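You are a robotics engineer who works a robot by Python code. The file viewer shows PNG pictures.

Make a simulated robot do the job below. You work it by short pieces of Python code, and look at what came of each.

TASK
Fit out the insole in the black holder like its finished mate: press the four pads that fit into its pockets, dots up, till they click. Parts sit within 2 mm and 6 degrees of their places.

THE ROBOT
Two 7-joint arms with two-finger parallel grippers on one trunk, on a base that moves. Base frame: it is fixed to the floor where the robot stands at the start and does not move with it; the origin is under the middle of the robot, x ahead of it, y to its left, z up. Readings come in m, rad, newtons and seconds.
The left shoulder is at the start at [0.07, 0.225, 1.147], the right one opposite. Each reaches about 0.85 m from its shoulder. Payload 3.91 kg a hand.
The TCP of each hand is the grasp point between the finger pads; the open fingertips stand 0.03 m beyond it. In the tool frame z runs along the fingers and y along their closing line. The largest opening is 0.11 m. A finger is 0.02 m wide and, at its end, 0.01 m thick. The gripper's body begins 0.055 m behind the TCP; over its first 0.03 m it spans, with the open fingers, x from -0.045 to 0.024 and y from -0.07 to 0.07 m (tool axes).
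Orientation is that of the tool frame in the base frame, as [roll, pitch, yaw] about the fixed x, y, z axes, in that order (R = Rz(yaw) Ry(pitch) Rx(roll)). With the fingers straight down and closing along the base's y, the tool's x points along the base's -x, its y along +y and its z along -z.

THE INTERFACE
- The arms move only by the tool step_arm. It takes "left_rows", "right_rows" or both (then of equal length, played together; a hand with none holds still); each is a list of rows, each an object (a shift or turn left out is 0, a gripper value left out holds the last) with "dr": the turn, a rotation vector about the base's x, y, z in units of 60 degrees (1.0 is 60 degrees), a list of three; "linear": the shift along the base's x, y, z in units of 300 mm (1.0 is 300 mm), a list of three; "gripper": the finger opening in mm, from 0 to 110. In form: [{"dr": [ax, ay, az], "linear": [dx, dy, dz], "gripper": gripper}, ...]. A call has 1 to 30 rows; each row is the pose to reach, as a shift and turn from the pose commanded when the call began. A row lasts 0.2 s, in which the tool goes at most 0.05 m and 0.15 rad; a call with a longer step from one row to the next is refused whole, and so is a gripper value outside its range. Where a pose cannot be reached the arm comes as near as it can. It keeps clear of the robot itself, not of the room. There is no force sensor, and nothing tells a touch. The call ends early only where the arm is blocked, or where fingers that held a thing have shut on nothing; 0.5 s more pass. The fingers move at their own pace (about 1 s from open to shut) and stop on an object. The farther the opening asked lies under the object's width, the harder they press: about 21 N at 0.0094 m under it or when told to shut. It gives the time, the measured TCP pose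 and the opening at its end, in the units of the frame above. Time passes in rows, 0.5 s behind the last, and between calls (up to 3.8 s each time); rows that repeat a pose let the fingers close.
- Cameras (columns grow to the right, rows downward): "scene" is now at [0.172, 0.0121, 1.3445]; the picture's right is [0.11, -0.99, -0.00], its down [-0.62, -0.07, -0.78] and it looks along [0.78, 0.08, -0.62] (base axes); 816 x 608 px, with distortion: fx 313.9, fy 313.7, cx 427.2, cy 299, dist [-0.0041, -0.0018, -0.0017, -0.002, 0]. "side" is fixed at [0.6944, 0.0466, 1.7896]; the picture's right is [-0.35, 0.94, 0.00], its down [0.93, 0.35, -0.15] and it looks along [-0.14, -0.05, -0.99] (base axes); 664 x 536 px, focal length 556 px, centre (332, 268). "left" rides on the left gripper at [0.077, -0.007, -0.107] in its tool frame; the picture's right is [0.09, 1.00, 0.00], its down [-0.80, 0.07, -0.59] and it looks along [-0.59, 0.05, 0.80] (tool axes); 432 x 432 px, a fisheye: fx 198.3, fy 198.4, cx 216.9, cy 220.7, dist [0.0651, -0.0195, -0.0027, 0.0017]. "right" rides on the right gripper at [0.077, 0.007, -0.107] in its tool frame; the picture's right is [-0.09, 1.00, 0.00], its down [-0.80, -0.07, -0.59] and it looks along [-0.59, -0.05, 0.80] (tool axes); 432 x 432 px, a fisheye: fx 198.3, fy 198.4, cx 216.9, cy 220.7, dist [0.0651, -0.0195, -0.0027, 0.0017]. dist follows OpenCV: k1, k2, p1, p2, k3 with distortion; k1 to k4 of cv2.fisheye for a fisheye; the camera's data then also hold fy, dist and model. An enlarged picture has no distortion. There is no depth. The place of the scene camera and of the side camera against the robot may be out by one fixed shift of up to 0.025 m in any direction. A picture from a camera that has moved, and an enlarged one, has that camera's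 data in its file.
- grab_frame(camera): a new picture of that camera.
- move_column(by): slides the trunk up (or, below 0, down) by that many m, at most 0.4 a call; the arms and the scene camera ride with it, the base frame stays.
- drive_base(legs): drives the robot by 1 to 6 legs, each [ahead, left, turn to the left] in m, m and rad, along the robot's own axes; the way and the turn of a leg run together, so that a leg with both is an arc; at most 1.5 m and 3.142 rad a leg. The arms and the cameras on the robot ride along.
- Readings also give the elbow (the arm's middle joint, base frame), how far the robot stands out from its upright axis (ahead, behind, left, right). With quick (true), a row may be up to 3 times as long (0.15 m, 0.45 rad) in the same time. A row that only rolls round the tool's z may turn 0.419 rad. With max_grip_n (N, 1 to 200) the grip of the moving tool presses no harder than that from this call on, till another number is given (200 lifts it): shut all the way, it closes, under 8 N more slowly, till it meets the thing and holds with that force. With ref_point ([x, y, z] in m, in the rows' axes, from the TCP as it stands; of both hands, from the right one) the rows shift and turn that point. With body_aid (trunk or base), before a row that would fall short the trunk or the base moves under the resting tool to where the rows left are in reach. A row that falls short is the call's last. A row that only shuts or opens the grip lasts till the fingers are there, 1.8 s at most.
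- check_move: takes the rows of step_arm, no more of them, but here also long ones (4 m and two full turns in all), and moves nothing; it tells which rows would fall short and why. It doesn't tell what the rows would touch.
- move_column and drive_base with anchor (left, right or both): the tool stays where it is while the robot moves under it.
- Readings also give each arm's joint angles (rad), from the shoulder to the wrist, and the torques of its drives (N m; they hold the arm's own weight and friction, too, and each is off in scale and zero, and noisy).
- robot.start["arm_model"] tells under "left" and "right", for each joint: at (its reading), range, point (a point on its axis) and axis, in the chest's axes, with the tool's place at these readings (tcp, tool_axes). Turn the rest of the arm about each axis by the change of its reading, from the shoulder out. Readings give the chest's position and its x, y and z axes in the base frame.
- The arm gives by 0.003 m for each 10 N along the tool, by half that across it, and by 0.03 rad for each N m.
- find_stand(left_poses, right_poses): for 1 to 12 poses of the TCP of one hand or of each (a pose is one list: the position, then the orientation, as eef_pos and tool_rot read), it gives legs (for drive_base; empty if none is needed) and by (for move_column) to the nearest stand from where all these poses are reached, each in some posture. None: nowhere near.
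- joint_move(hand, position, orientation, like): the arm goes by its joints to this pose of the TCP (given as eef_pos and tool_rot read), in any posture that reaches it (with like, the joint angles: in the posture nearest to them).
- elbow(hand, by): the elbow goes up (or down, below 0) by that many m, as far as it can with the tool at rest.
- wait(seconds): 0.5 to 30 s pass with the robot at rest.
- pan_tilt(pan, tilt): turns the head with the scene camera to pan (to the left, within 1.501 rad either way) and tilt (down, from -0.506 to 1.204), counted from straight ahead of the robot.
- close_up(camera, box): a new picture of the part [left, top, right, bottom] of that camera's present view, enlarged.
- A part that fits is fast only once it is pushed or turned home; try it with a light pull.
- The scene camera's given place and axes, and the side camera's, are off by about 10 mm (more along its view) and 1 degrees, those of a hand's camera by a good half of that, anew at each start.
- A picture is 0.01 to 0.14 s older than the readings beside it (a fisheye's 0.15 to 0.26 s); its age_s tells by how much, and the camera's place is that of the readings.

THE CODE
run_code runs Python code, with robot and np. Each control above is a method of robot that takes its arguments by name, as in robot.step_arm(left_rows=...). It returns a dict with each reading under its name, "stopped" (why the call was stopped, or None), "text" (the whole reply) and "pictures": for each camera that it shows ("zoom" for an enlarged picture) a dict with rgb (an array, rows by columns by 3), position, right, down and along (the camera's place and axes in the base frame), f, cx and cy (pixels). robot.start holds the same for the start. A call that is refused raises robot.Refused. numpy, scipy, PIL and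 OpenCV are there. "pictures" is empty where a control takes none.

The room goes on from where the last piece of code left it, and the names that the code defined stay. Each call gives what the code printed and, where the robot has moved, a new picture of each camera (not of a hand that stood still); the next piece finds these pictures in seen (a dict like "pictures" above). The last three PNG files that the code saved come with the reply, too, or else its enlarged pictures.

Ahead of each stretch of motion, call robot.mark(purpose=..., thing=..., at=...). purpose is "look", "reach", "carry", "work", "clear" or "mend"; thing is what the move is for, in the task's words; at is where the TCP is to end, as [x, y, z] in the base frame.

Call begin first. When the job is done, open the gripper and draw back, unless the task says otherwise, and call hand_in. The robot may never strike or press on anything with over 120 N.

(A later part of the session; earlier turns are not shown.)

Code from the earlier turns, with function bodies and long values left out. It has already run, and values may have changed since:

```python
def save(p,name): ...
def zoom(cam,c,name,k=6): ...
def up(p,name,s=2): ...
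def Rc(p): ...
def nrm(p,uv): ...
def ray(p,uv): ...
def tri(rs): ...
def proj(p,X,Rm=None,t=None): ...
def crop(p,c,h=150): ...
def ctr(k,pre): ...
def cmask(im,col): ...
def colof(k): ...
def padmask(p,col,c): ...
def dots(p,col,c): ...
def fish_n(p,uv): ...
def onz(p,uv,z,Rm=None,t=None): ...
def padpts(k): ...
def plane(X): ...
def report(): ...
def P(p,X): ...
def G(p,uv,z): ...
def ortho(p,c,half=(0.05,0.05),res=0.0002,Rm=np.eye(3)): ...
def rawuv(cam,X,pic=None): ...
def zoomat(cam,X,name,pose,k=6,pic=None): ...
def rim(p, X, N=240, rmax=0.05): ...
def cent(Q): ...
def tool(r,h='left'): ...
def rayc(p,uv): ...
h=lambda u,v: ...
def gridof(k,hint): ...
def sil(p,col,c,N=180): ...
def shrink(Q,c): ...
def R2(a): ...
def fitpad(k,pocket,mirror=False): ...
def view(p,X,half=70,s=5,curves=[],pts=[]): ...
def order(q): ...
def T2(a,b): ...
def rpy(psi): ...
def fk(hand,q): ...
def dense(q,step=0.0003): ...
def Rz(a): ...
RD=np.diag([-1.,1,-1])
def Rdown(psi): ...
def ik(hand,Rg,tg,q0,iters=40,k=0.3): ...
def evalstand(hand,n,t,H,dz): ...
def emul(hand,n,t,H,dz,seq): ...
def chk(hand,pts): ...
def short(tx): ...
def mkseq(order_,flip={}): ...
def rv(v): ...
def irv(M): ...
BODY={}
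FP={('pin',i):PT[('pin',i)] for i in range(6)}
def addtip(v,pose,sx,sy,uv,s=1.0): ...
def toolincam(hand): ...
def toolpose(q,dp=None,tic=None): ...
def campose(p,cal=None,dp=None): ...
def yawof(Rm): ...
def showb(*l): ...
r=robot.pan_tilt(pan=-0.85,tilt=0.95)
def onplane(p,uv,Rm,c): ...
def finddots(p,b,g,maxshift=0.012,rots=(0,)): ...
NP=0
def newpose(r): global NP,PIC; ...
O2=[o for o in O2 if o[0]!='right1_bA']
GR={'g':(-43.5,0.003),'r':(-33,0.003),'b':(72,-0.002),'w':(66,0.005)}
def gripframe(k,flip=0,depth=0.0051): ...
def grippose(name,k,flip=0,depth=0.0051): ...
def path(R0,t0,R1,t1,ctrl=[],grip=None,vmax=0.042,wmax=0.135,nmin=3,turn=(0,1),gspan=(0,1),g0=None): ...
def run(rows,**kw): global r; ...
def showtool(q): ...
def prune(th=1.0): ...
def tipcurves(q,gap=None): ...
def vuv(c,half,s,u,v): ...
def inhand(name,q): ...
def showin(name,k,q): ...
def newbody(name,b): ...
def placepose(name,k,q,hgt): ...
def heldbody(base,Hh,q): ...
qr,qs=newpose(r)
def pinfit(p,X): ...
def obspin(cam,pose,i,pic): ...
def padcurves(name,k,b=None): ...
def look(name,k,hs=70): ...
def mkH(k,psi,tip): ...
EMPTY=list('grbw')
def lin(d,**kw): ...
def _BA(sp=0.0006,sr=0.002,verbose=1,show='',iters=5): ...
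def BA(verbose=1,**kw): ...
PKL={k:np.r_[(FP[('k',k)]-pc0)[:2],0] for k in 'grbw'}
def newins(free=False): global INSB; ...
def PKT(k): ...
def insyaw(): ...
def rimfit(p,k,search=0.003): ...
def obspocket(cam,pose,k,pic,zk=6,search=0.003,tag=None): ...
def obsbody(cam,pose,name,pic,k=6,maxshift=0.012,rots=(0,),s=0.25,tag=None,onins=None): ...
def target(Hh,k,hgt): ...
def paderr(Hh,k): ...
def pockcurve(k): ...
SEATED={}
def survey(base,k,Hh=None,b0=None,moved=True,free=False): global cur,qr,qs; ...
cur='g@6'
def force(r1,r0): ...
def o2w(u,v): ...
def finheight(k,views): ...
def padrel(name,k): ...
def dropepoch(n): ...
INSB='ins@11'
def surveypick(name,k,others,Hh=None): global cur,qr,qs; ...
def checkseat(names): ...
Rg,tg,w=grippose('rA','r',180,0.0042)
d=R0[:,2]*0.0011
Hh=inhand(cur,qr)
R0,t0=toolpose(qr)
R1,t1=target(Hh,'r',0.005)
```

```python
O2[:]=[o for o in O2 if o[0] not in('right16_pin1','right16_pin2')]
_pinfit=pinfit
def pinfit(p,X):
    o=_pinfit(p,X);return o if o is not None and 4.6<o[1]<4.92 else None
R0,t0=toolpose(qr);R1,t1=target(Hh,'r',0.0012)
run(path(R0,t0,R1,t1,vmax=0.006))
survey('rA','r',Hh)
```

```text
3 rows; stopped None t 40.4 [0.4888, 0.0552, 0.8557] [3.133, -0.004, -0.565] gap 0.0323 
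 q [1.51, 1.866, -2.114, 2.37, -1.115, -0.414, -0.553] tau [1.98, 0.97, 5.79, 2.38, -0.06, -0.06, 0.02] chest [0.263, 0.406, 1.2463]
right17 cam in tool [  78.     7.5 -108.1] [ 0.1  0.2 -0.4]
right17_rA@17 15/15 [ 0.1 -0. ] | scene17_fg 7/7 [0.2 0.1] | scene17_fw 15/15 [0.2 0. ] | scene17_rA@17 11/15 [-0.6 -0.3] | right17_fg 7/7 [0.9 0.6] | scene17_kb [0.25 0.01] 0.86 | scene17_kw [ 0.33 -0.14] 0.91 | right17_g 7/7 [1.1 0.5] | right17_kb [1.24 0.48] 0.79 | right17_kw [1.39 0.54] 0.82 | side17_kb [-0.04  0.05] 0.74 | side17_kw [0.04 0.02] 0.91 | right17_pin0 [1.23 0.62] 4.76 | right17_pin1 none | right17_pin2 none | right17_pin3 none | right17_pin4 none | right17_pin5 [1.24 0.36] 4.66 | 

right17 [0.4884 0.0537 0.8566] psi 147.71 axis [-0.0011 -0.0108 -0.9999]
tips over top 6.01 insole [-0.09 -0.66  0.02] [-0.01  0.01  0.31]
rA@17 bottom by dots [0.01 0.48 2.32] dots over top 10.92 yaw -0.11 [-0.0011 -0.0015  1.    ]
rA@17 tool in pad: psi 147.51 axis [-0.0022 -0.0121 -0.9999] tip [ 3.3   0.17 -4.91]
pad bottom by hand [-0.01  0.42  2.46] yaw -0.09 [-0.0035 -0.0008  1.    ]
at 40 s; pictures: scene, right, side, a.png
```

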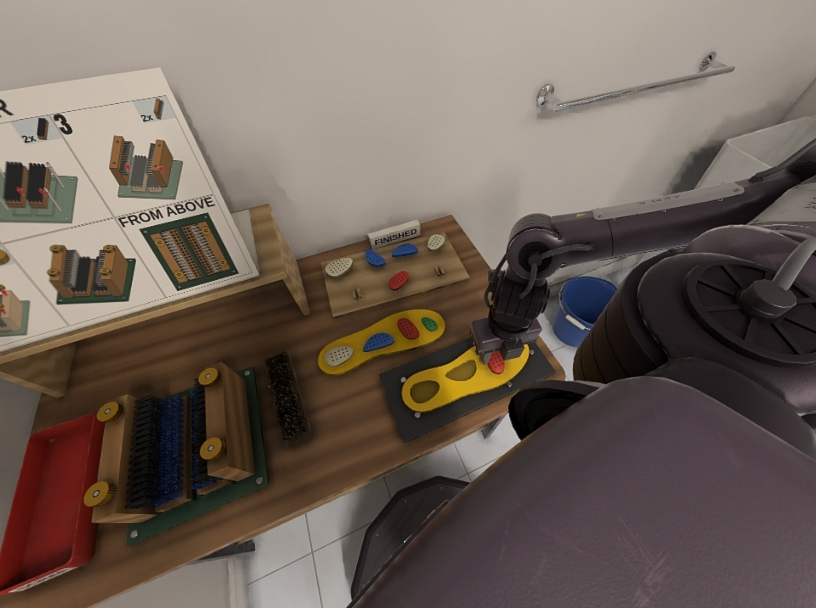

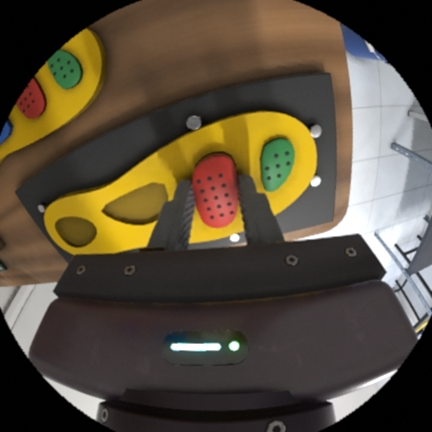

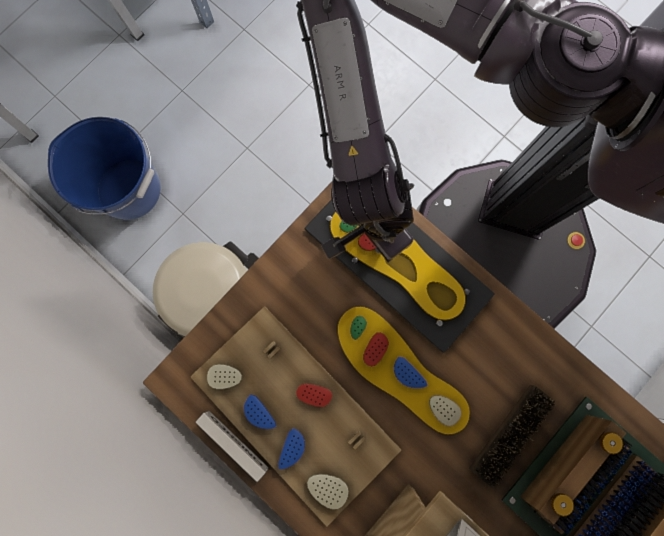

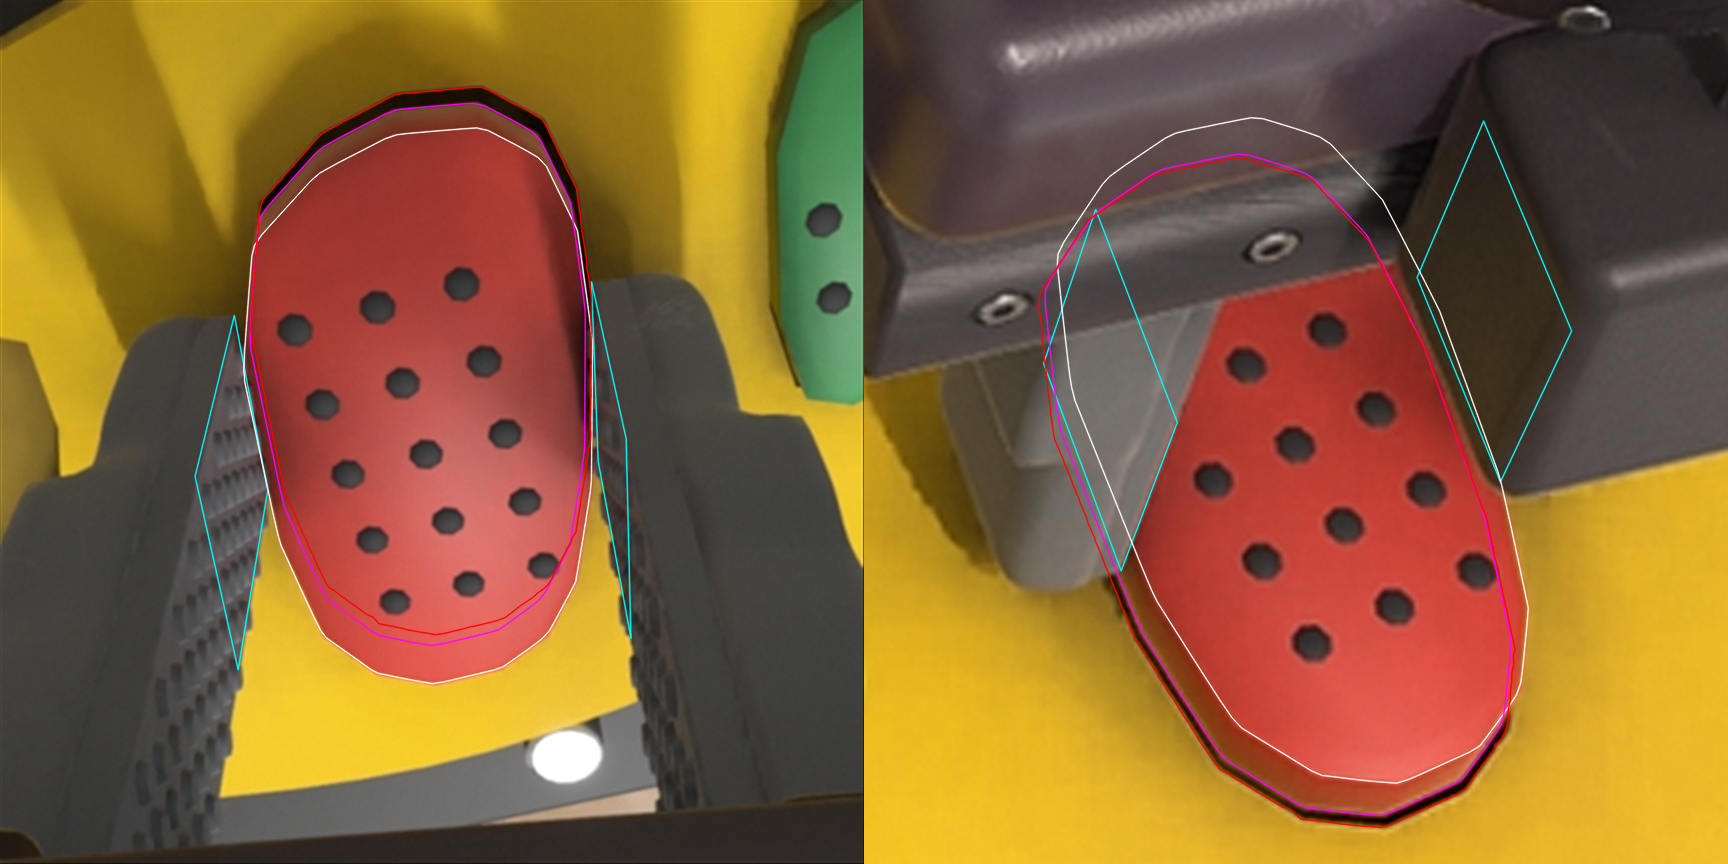

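```python
free0=r
d=np.array([0,-0.00045,-0.0048])
run([lin(d*[1,1,0.3]),lin(d*[1,1,0.65]),lin(d)]);print(force(r,free0))
survey('rA','r',Hh)
```

```text
3 rows; stopped None t 41.3 [0.4861, 0.0553, 0.8532] [3.133, -0.004, -0.565] gap 0.0326 
 q [1.499, 1.861, -2.128, 2.361, -1.091, -0.422, -0.564] tau [1.89, 0.76, 4.57, 1.78, -0.17, 0.18, 0.05] chest [0.2628, 0.4061, 1.2464]
[-0.5109  0.5123 -4.9796]
right18 cam in tool [  80.2    6.5 -105.3] [ 0.1 -0.6 -1.6]
right18_rA@18 15/15 [ 0.3 -0.1] | scene18_fg 7/7 [-0.  0.] | scene18_fw 15/15 [-0.  0.] | scene18_rA@18 11/15 [-1.2 -0.3] | right18_fg 7/7 [0.7 0.5] | scene18_kb [-0.62  0.32] 0.88 | scene18_kw [-0.49  0.15] 0.91 | right18_g 7/7 [1.3 0.6] | right18_kb [0.91 0.06] 0.72 | right18_kw [ 0.75 -0.17] 0.84 | side18_kb [-0.53  0.25] 0.74 | side18_kw [-0.44  0.21] 0.91 | right18_pin0 [1.83 0.73] 4.74 | right18_pin1 none | right18_pin2 none | right18_pin3 none | right18_pin4 none | right18_pin5 [1.45 0.29] 4.63 | 

right18 [0.4878 0.0536 0.852 ] psi 147.67 axis [-0.0023 -0.0103 -0.9999]
tips over top 1.42 insole [-0.6  -0.48  0.  ] [ 0.01 -0.01  0.3 ]
rA@18 bottom by dots [-0.32  0.26 -2.4 ] dots over top 6.20 yaw -0.12 [ 0.0023 -0.0024  1.    ]
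rA@18 tool in pad: psi 147.49 axis [-0.0001 -0.0129 -0.9999] tip [ 3.4   0.19 -4.76]
pad bottom by hand [-0.23  0.15 -2.12] yaw -0.12 [-0.0023 -0.0013  1.    ]
at 41 s; pictures: scene, right, side, a.png
```

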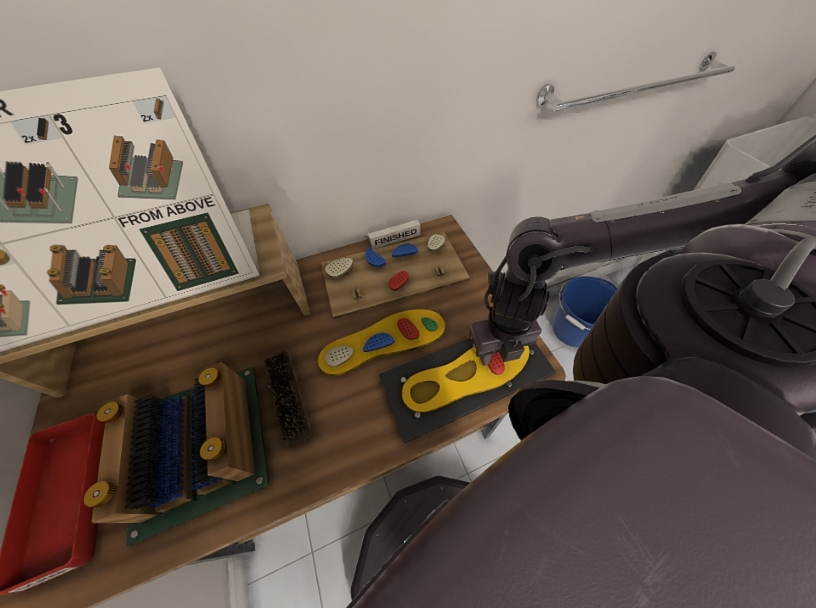

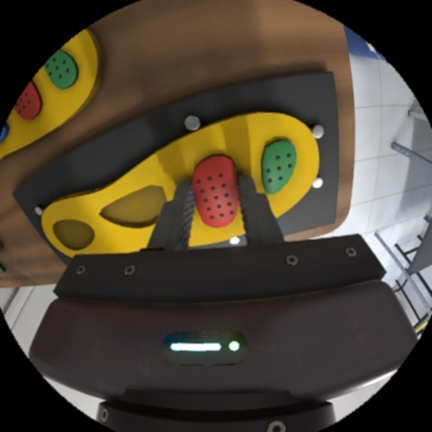

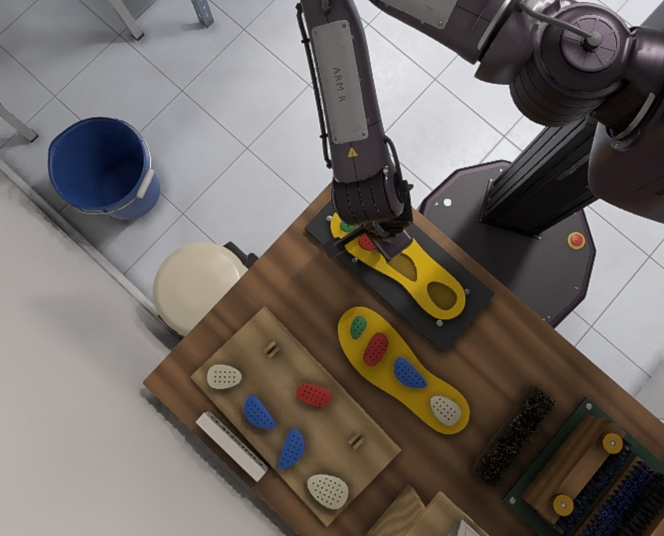

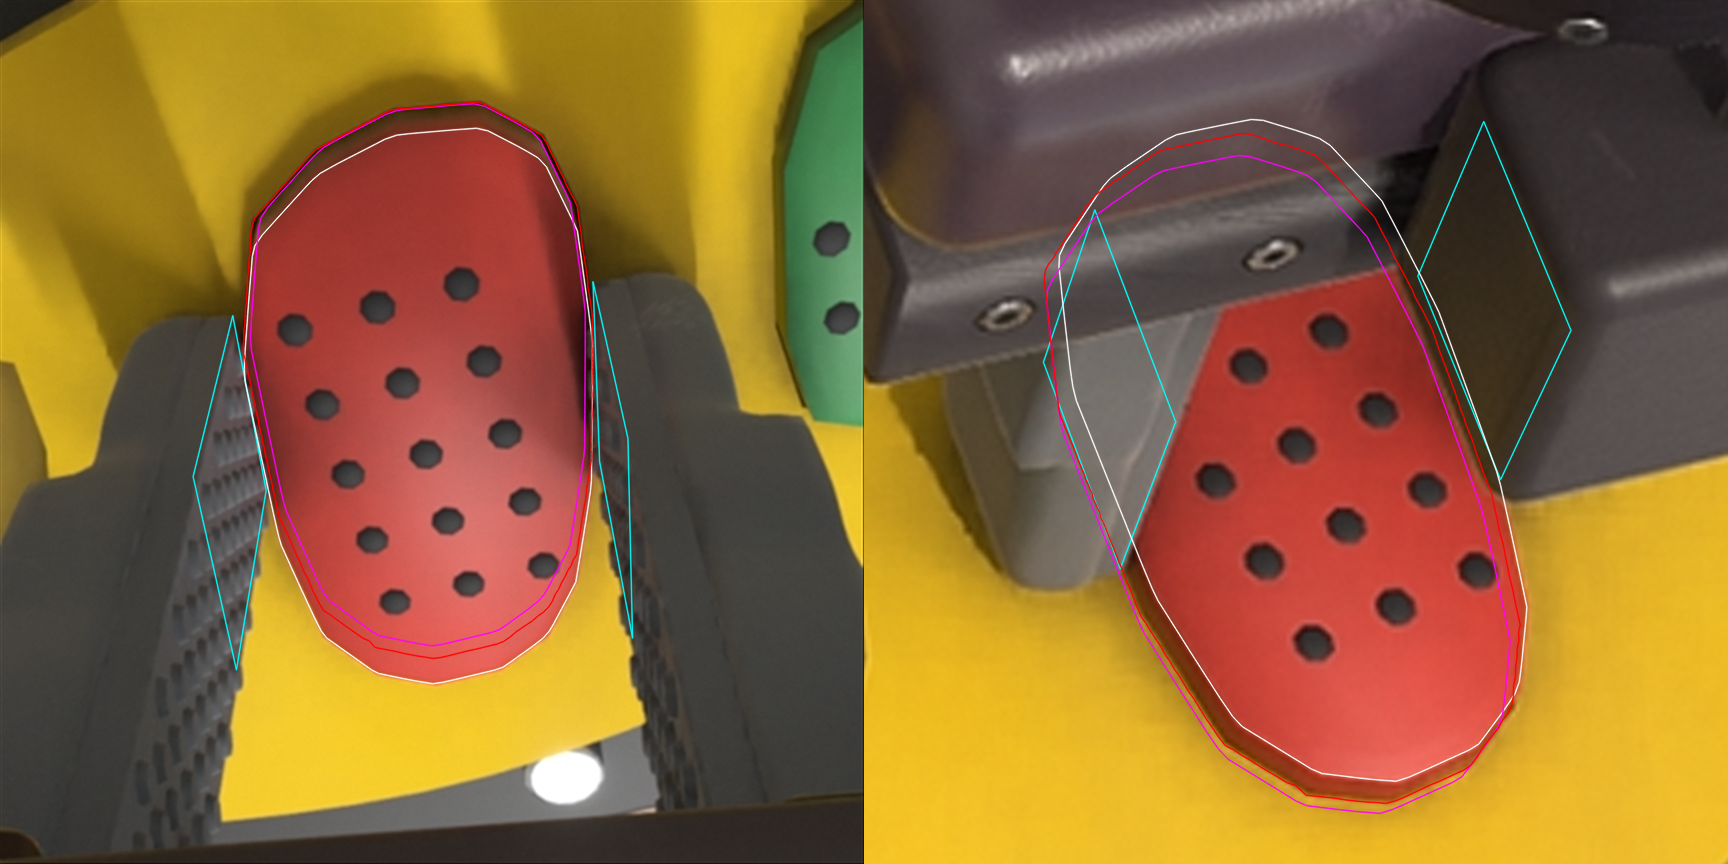

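```python
robot.mark(purpose='work',thing='red pad',at=[float(v) for v in target(Hh,'r',-0.0035)[1]])
run([lin([0,0,-z]) for z in (0.002,0.004,0.006)],max_grip_n=21);print(force(r,free0))
survey('rA','r',Hh)
```

```text
3 rows; stopped None t 42.2 [0.4861, 0.0553, 0.853] [3.139, -0.005, -0.563] gap 0.0321 
 q [1.496, 1.864, -2.126, 2.356, -1.079, -0.415, -0.579] tau [0.38, 0.74, 3.53, 0.58, 0.41, 0.01, -0.05] chest [0.262, 0.4077, 1.2465]
[  1.5613   0.8151 -16.3504]
right19 cam in tool [  79.8    7.6 -105.9] [ 0.5 -0.3 -2.6]
right19_rA@19 15/15 [ 0.3 -0.2] | scene19_fg 7/7 [0.2 0.3] | scene19_fw 15/15 [0.1 0.2] | scene19_rA@19 11/15 [-0.1  1.2] | right19_fg 7/7 [0.8 0.2] | scene19_kb [-0.23  0.71] 0.85 | scene19_kw [-0.14  0.61] 0.91 | right19_g 7/7 [-0.2 -0.3] | right19_kb [-0.16 -0.06] 0.71 | right19_kw [-0.21 -0.04] 0.85 | side19_kb [-0.38  0.44] 0.74 | side19_kw [-0.28  0.32] 0.91 | right19_pin0 [ 0.37 -0.94] 4.8 | right19_pin1 none | right19_pin2 none | right19_pin3 none | right19_pin4 [0.22 0.33] 4.91 | right19_pin5 [ 0.47 -0.51] 4.72 | 

right19 [0.4875 0.0539 0.8513] psi 147.78 axis [ 0.0014 -0.0032 -1.    ]
tips over top 0.57 insole [-1.01 -0.07 -0.03] [-0.05  0.02  0.27]
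rA@19 bottom by dots [ 0.05  0.2  -3.21] dots over top 5.39 yaw 0.03 [-0.0068 -0.0035  1.    ]
rA@19 tool in pad: psi 147.48 axis [-0.0052 -0.0058 -1.    ] tip [ 3.21  0.23 -4.83]
pad bottom by hand [-0.03  0.27 -2.98] yaw 0.02 [-0.0059 -0.0084  0.9999]
at 42 s; pictures: scene, side, a.png
```

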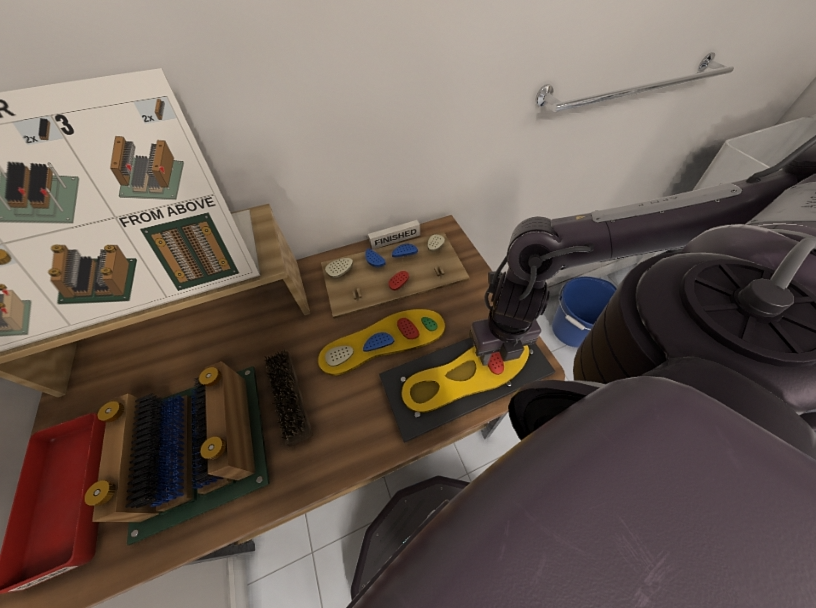

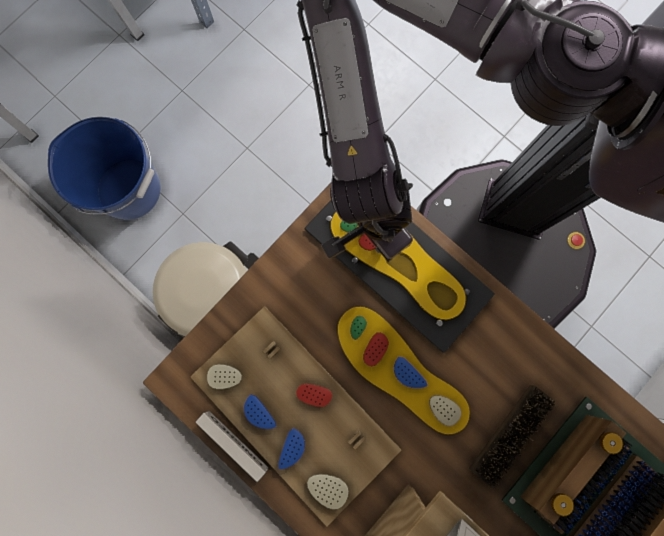

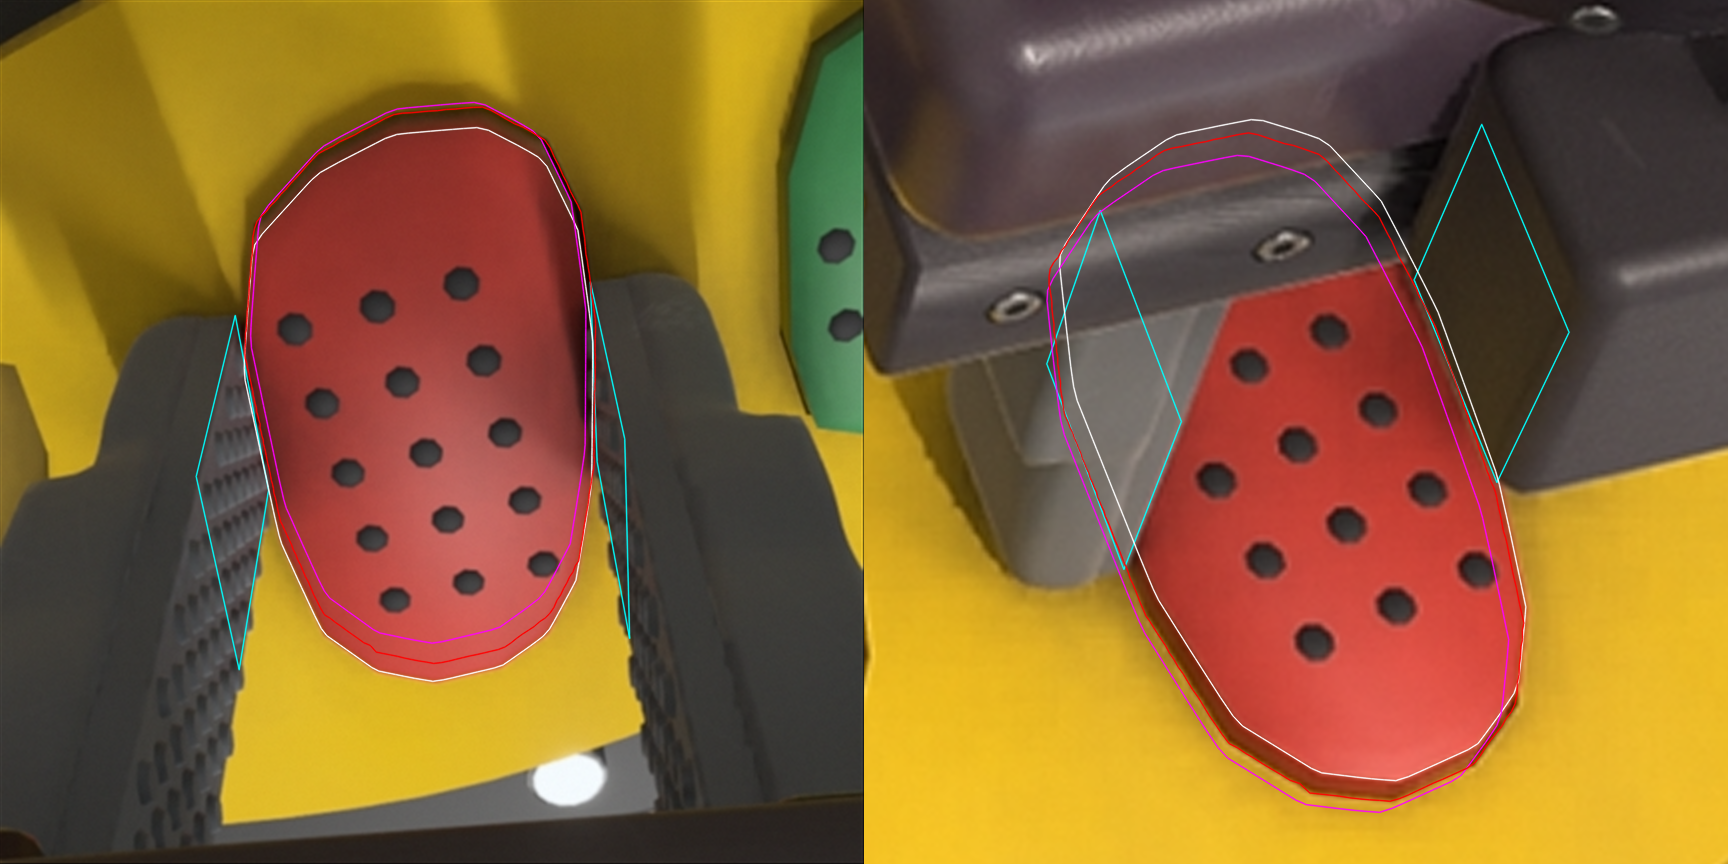

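```python
run([lin([0,0,z]) for z in (0.003,0.0056,0.0078)],max_grip_n=7);print(force(r,free0))
insprev=INSB
survey('rA','r',Hh,free=True)
```

```text
3 rows; stopped None t 43.0 [0.4887, 0.053, 0.8518] [3.133, -0.007, -0.563] gap 0.0326 
 q [1.492, 1.866, -2.117, 2.365, -1.093, -0.421, -0.567] tau [2.19, 1.45, 6.39, 1.3, -0.45, -0.65, 0.03] chest [0.2625, 0.4064, 1.2458]
[-0.0679 -3.0726  1.7485]
right20 cam in tool [  76.3    6.1 -108.4] [ 1.1  0.  -0.4]
right20_rA@20 15/15 [ 0.2 -0. ] | scene20_fg 7/7 [0.2 0.1] | scene20_fw 15/15 [0.1 0.1] | scene20_rA@20 11/15 [-0.3 -0.4] | right20_fg 7/7 [0.8 1.6] | scene20_kb [ 0.85 -0.75] 0.84 | scene20_kw [ 0.86 -0.74] 0.88 | right20_g 7/7 [0.  0.4] | right20_kb [0.62 1.53] 0.66 | right20_kw [1.26 2.49] 0.74 | side20_kb [ 0.51 -0.56] 0.75 | side20_kw [ 0.58 -0.56] 0.90 | right20_pin0 [-0.51  0.69] 4.82 | right20_pin1 none | right20_pin2 none | right20_pin3 none | right20_pin4 none | right20_pin5 [0.23 1.06] 4.7 | 

right20 [0.4881 0.0534 0.8519] psi 147.93 axis [ 0.001  -0.0104 -0.9999]
tips over top 0.88 insole [-0.43 -0.65  0.29] [-0.06 -0.09  0.25]
rA@20 bottom by dots [ 0.06  0.02 -2.93] dots over top 5.67 yaw 0.20 [-0.0039  0.0022  1.    ]
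rA@20 tool in pad: psi 147.48 axis [-0.0046 -0.007  -1.    ] tip [ 3.2   0.2  -4.81]
pad bottom by hand [-0.03  0.06 -2.68] yaw 0.19 [-0.0055 -0.0013  1.    ]
at 43 s; pictures: scene, side, a.png
```

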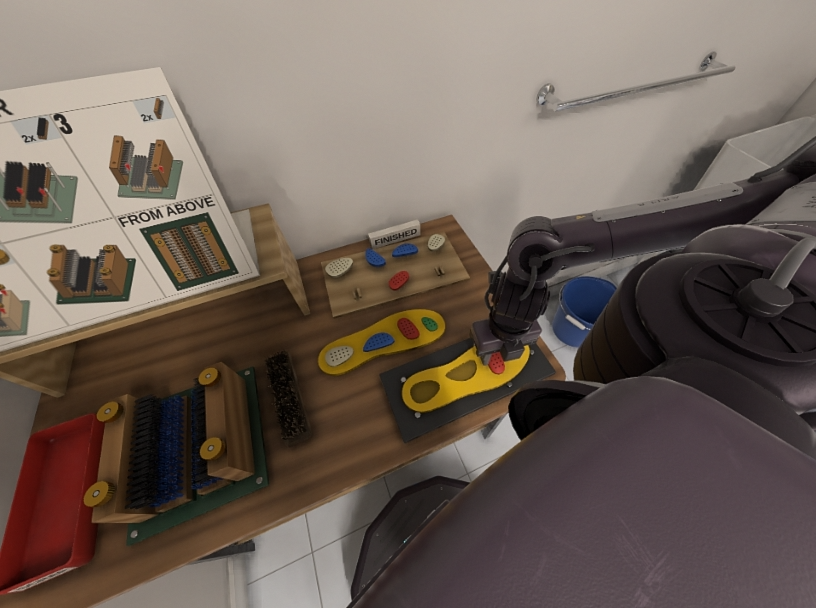

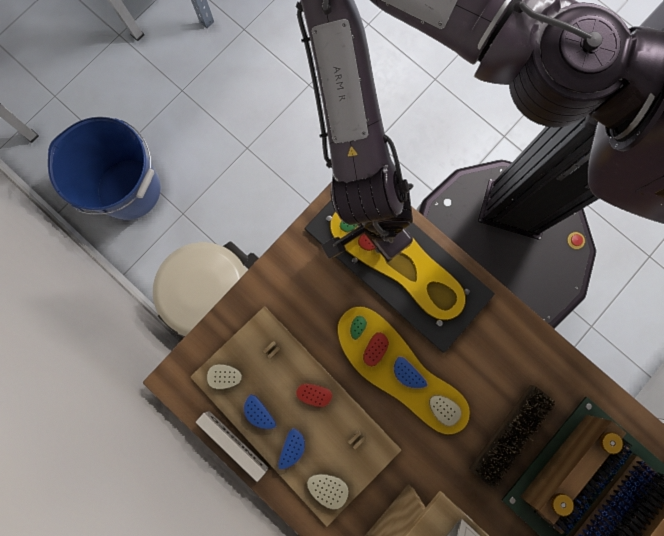

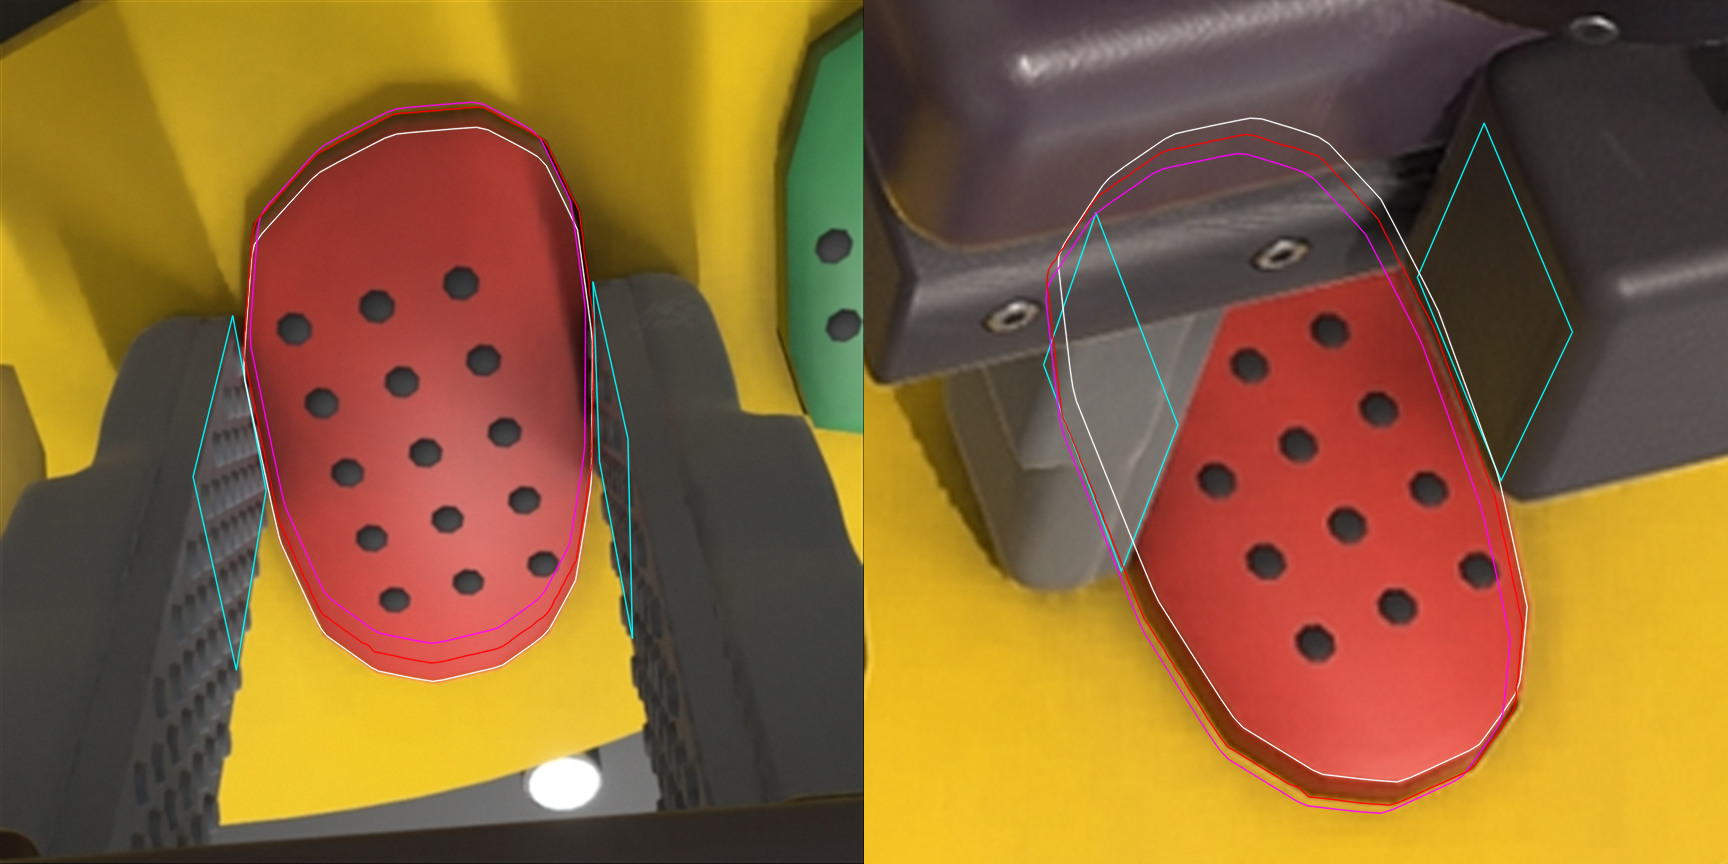

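```python
run([lin([0,0.0003,0.002])]);print(force(r,free0))
survey('rA','r',Hh,free=True)
```

```text
1 rows; stopped None t 43.5 [0.4879, 0.0528, 0.8549] [3.133, -0.007, -0.563] gap 0.0326 
 q [1.494, 1.868, -2.108, 2.372, -1.103, -0.421, -0.559] tau [2.95, 0.93, 5.81, 1.96, -0.08, 0.05, -0.05] chest [0.2624, 0.4061, 1.246]
[ 0.1547 -0.0385 -0.0156]
right21 cam in tool [  76.3    6.3 -107.5] [-1.1 -2.7 -0.8]
right21_rA@21 15/15 [ 0.2 -0.1] | scene21_fg 7/7 [ 0.  -0.1] | scene21_fw 15/15 [ 0.1 -0.1] | scene21_rA@21 11/15 [0.3 0.5] | right21_fg 7/7 [0.1 0.7] | scene21_kb [-0.25 -0.47] 0.73 | scene21_kw [-0.14 -0.26] 0.80 | right21_g 7/7 [-3.2  0.3] | right21_kb [-1.65  2.56] 0.41 | right21_kw [-0.84  4.18] 0.67 | side21_kb [-1.01  0.52] 0.73 | side21_kw [-0.72  0.51] 0.88 | right21_pin0 [-1.15 -0.32] 4.83 | right21_pin1 none | right21_pin2 none | right21_pin3 none | right21_pin4 none | right21_pin5 [-0.63  0.22] 4.69 | 

right21 [0.4876 0.0538 0.8542] psi 147.81 axis [-0.0012 -0.011  -0.9999]
tips over top 0.84 insole [-0.99 -0.3   2.32] [-0.39 -0.05  0.18]
rA@21 bottom by dots [ 0.12 -0.04 -3.03] dots over top 5.57 yaw 0.13 [-0.0032  0.0005  1.    ]
rA@21 tool in pad: psi 147.50 axis [-0.0054 -0.0036 -1.    ] tip [ 3.19  0.21 -4.75]
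pad bottom by hand [ 0.03  0.01 -2.71] yaw 0.14 [-0.0034 -0.0006  1.    ]
at 44 s; pictures: scene, side, a.png
```

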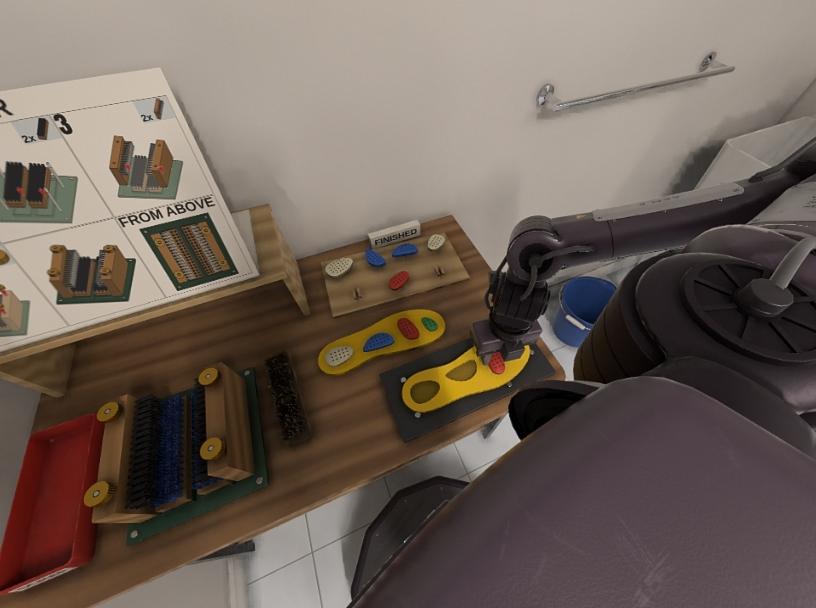

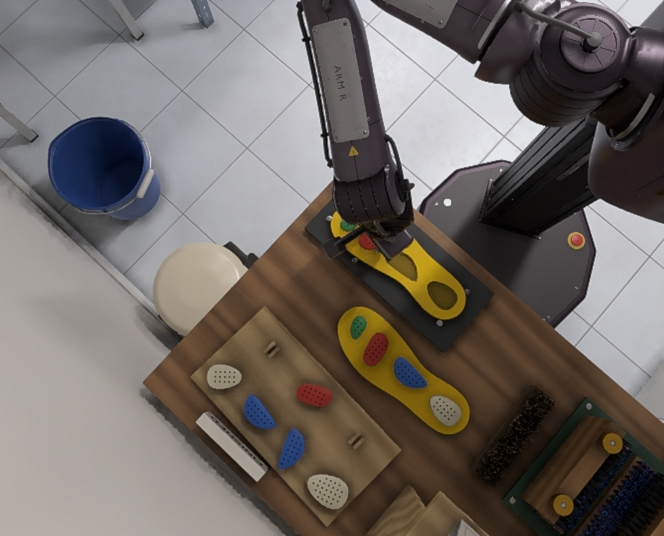

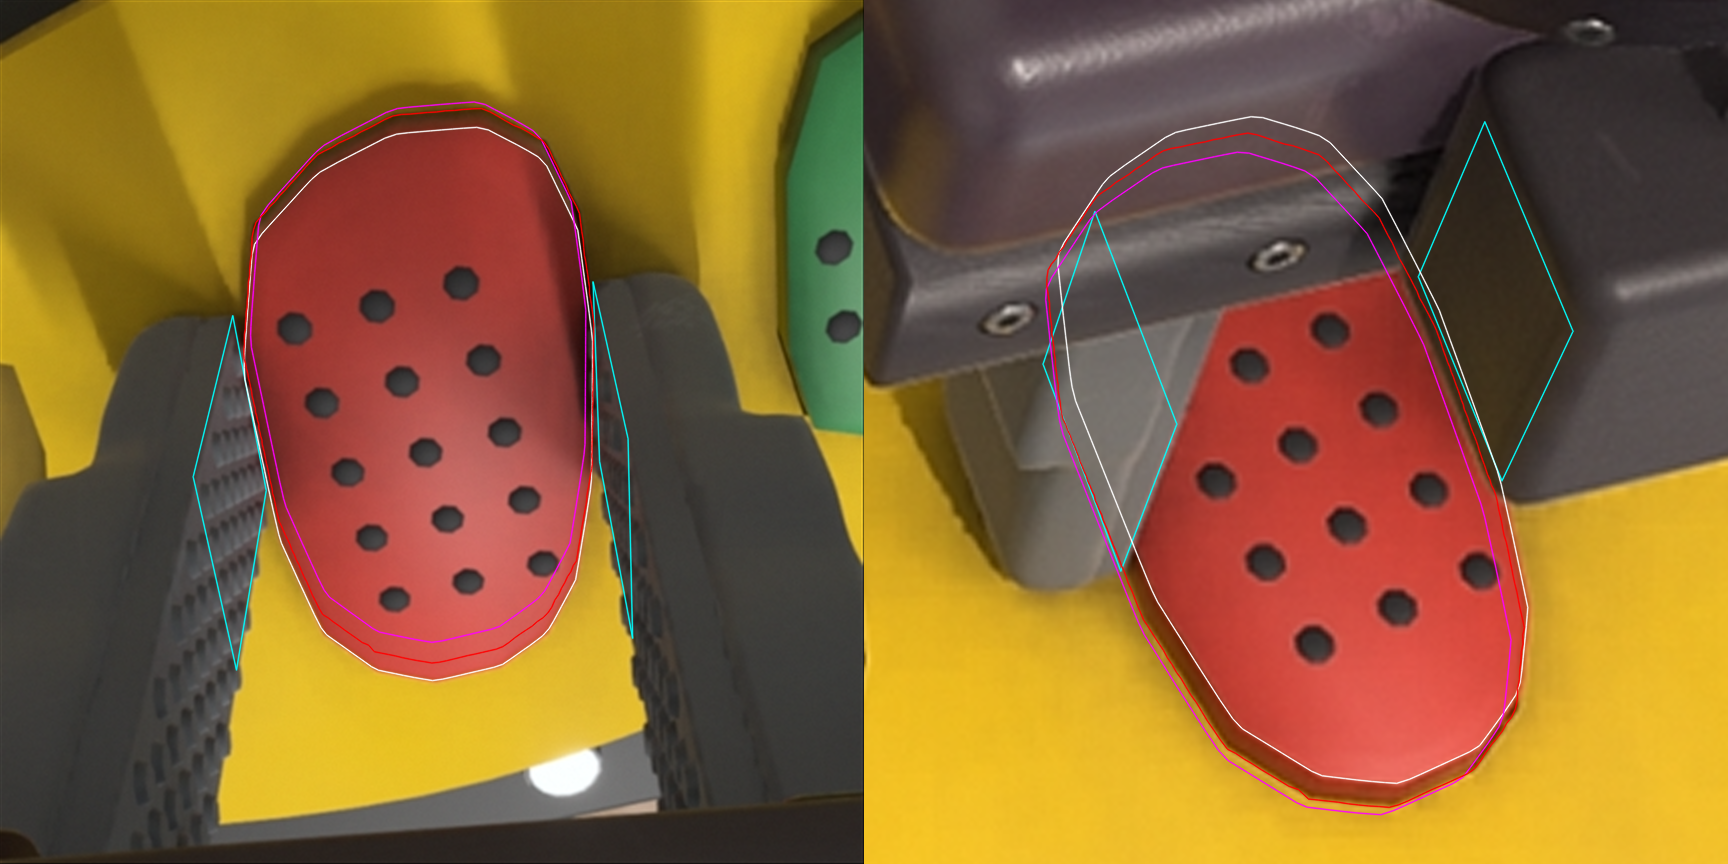

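```python
R0,t0=toolpose(qr)
dropepoch(20);dropepoch(21);INSB=insprev
SEATED['rA']=(np.eye(3),PKL['r']+[0,0,0.0052]);EMPTY.remove('r')
robot.mark(purpose='clear',thing='red pad',at=[float(v) for v in t0+[0,0,0.02]])
run([lin([0,0,-0.0027]),lin([0,0,-0.0027],gripper=38)],max_grip_n=200)
t0=t0+[0,0,-0.0025]
Rg,tg,w=grippose('bB','b',0,0.0056);print(tg,w,yawof(Rg@RD))
robot.mark(purpose='reach',thing='blue pad',at=[float(v) for v in tg])
th=tg-Rg[:,2]*0.013
run(path(R0,t0,Rg,th,ctrl=[t0+[0,0,0.08],th-Rg[:,2]*0.07],turn=(0.06,0.94),grip=48,gspan=(0.1,1),vmax=0.036,wmax=0.145))
surveypick('bB','b',['rB','bA','fr','fb','fw']);print(gripframe('b')[1]@Rz(GR['b'][0]))
checkseat(['rA'])
```

```text
2 rows; stopped None t 44.4 [0.4873, 0.054, 0.8519] [3.131, -0.005, -0.562] gap 0.0378 
 q [1.489, 1.857, -2.117, 2.363, -1.091, -0.422, -0.56] tau [2.12, 0.95, 5.72, 2.69, -0.1, -0.09, 0.0] chest [0.2623, 0.4062, 1.246]
[0.8707 0.0464 0.8511] 0.03406809703761949 -0.0343044665238352
22 rows; stopped None t 49.4 [0.8711, 0.0473, 0.8633] [3.139, -0.001, 3.139] gap 0.0475 
 q [1.463, 0.677, -1.843, 0.84, -1.255, 0.161, 1.822] tau [19.09, 1.0, 6.77, -2.45, -0.06, -0.06, 0.02] chest [0.2642, 0.4064, 1.2456]
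right22 cam in tool [  77.     5.8 -107.8] [ 1.8  0.  -1.4]
scene22_bB 17/17 [-0.  -0.1] | right22_bB 17/17 [0.9 0.4] | scene22_rB 15/15 [-0.  0.] | right22_rB 15/15 [ 0.8 -0.7] | scene22_bA 17/17 [-0.2  0.1] | right22_bA 17/17 [ 1.  -0.4] | scene22_fr 15/15 [-0.1 -0.1] | scene22_fb 17/17 [-0. -0.] | scene22_fw 15/15 [-0.1 -0.1] | 

right22 [0.8706 0.0467 0.8637] psi -0.09 axis [-0.0018  0.0026 -1.    ]
bB [0.8728 0.0441 0.8265] yaw -72.04 normal [ 0.     -0.0001  1.    ]
bB [0.8728 0.0441 0.8265] yaw -72.04 normal [ 0.     -0.0001  1.    ]
bB tool in pad: psi 71.95 axis [-0.003  -0.0009 -1.    ] tip [-2.21  2.61  7.21]
[-0.002   0.0022  0.0249]
scene22_kb [0.09 0.15] 0.84 | scene22_kw [0.4  0.01] 0.92 | scene22_g 7/7 [-0.2  0.2] | scene22_rA@s22 15/15 [-0.2 -0.4] | side22_kb [0.16 0.15] 0.78 | side22_kw [0.38 0.08] 0.90 | 

insole [-0.95  0.11  0.  ] [-0.01  0.    0.07]
rA@s22 bottom by dots [-0.24  0.05 -2.15] dots over top 6.45 yaw 0.64 [ 0.     -0.0013  1.    ]
at 49 s; pictures: scene, right, side, a.png
```

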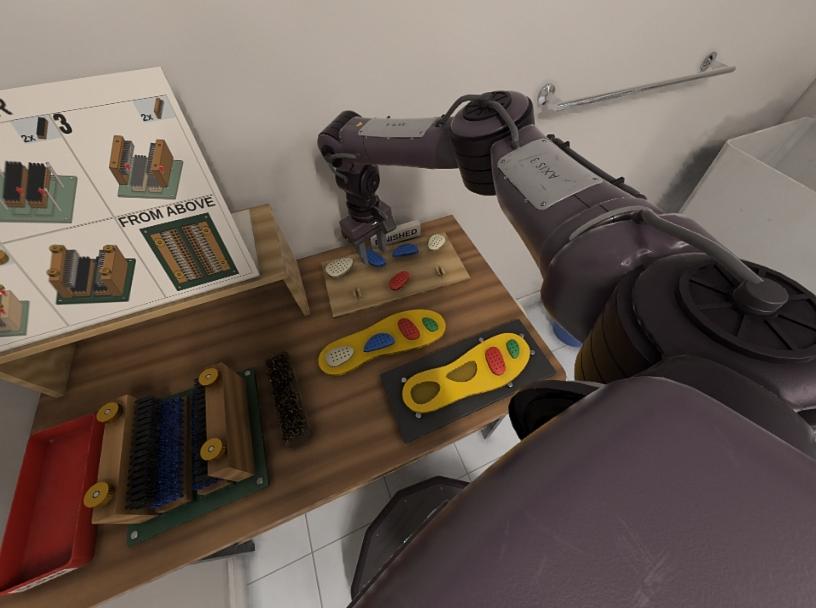

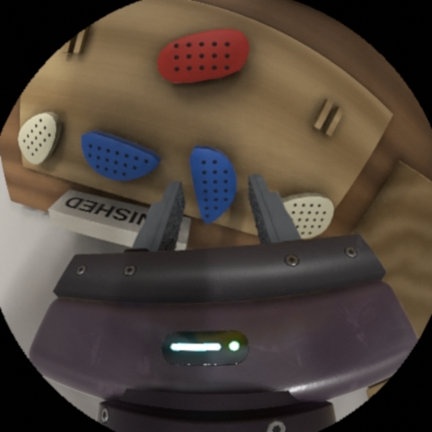

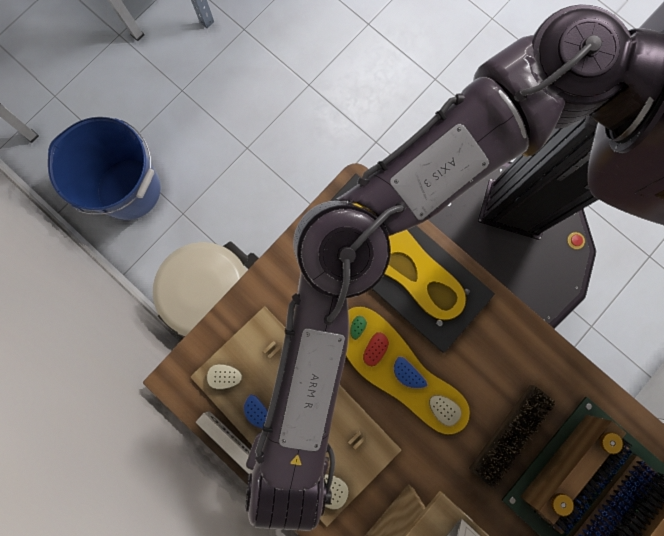

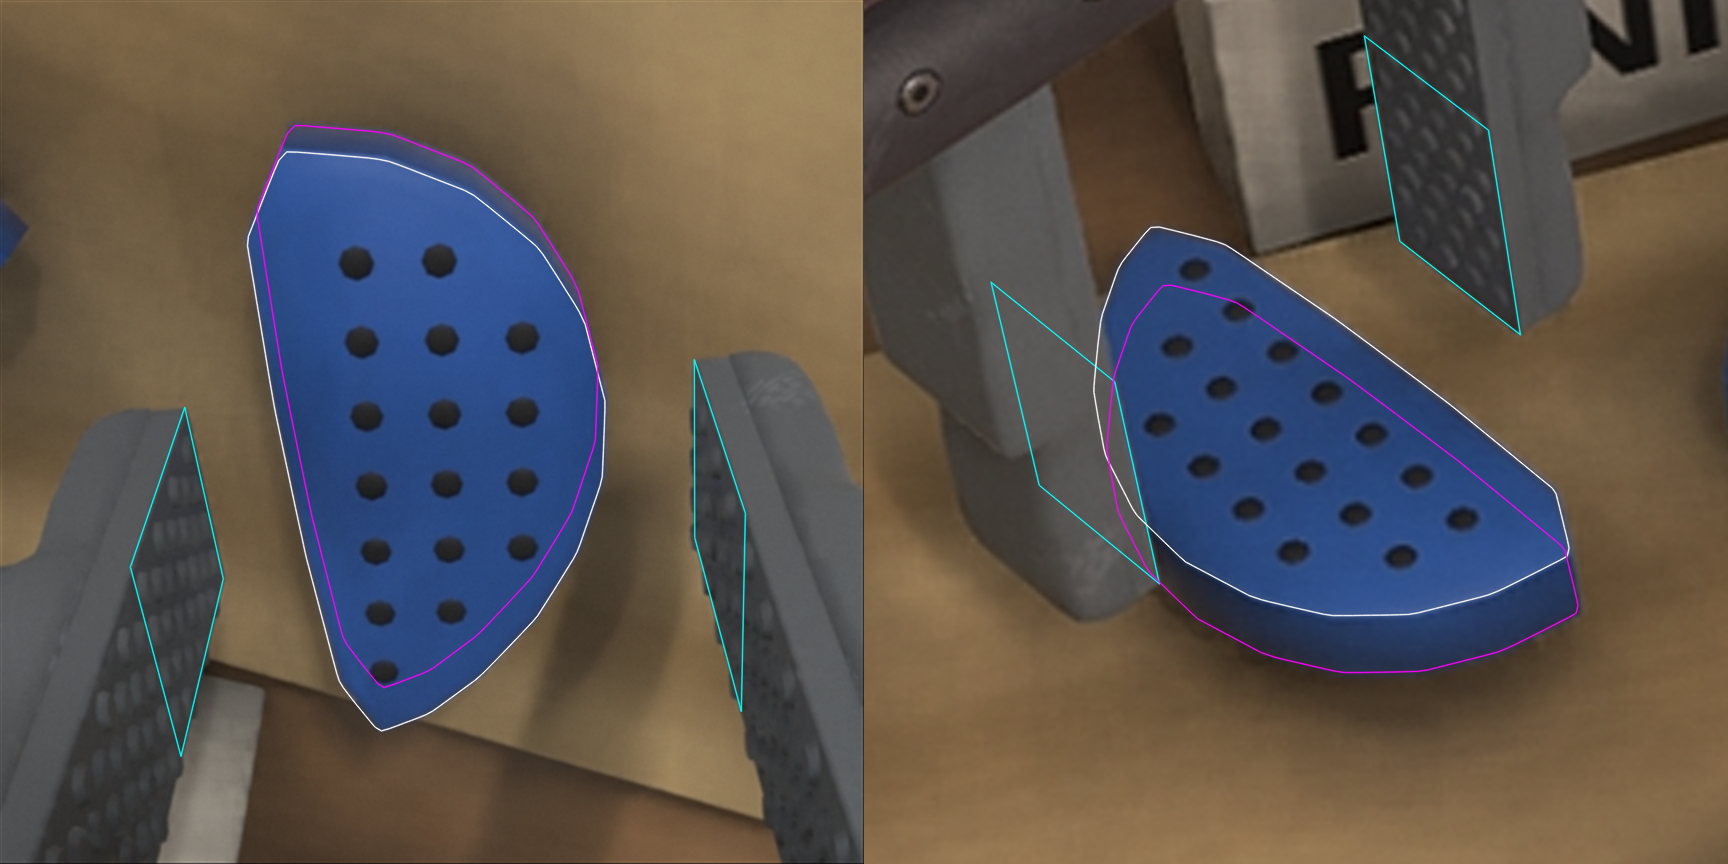

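```python
Rg,tg,w=grippose('bB','b',0,0.0051);R0,t0=toolpose(qr)
rows=path(R0,t0,Rg,tg,vmax=0.008);rows.append(dict(rows[-1],gripper=0))
run(rows,max_grip_n=14)
surveypick('bB','b',['rB','bA','fr','fw'],Hh=1)
```

```text
5 rows; stopped None t 52.3 [0.8701, 0.047, 0.8529] [3.141, -0.002, 3.139] gap 0.0335 
 q [1.44, 0.665, -1.843, 0.815, -1.236, 0.161, 1.813] tau [20.06, 1.74, 6.54, -2.12, -0.18, -0.04, -0.02] chest [0.2646, 0.4066, 1.2455]
right23 cam in tool [  76.3    6.  -106.8] [ 1.4 -1.3 -1.5]
scene23_bB@23 16/17 [-0.1 -0.7] | right23_bB@23 17/17 [ 0.4 -0.1] | scene23_rB 15/15 [0. 0.] | scene23_bA 17/17 [-0.1  0.1] | right23_bA 17/17 [ 0.8 -0.7] | scene23_fr 15/15 [-0. -0.] | scene23_fw 15/15 [-0. -0.] | 

right23 [0.871  0.0462 0.8516] psi -0.06 axis [-0.001  -0.0003 -1.    ]
bB [0.8728 0.0441 0.8266] yaw -72.04 normal [-0.     -0.0001  1.    ]
bB@23 [0.8721 0.044  0.8267] yaw -72.12 normal [ 0.0056 -0.0019  1.    ]
bB@23 tool in pad: psi 72.06 axis [ 0.0035  0.0036 -1.    ] tip [-1.12  2.23 -5.11]
at 52 s; pictures: scene, right, side, a.png
```

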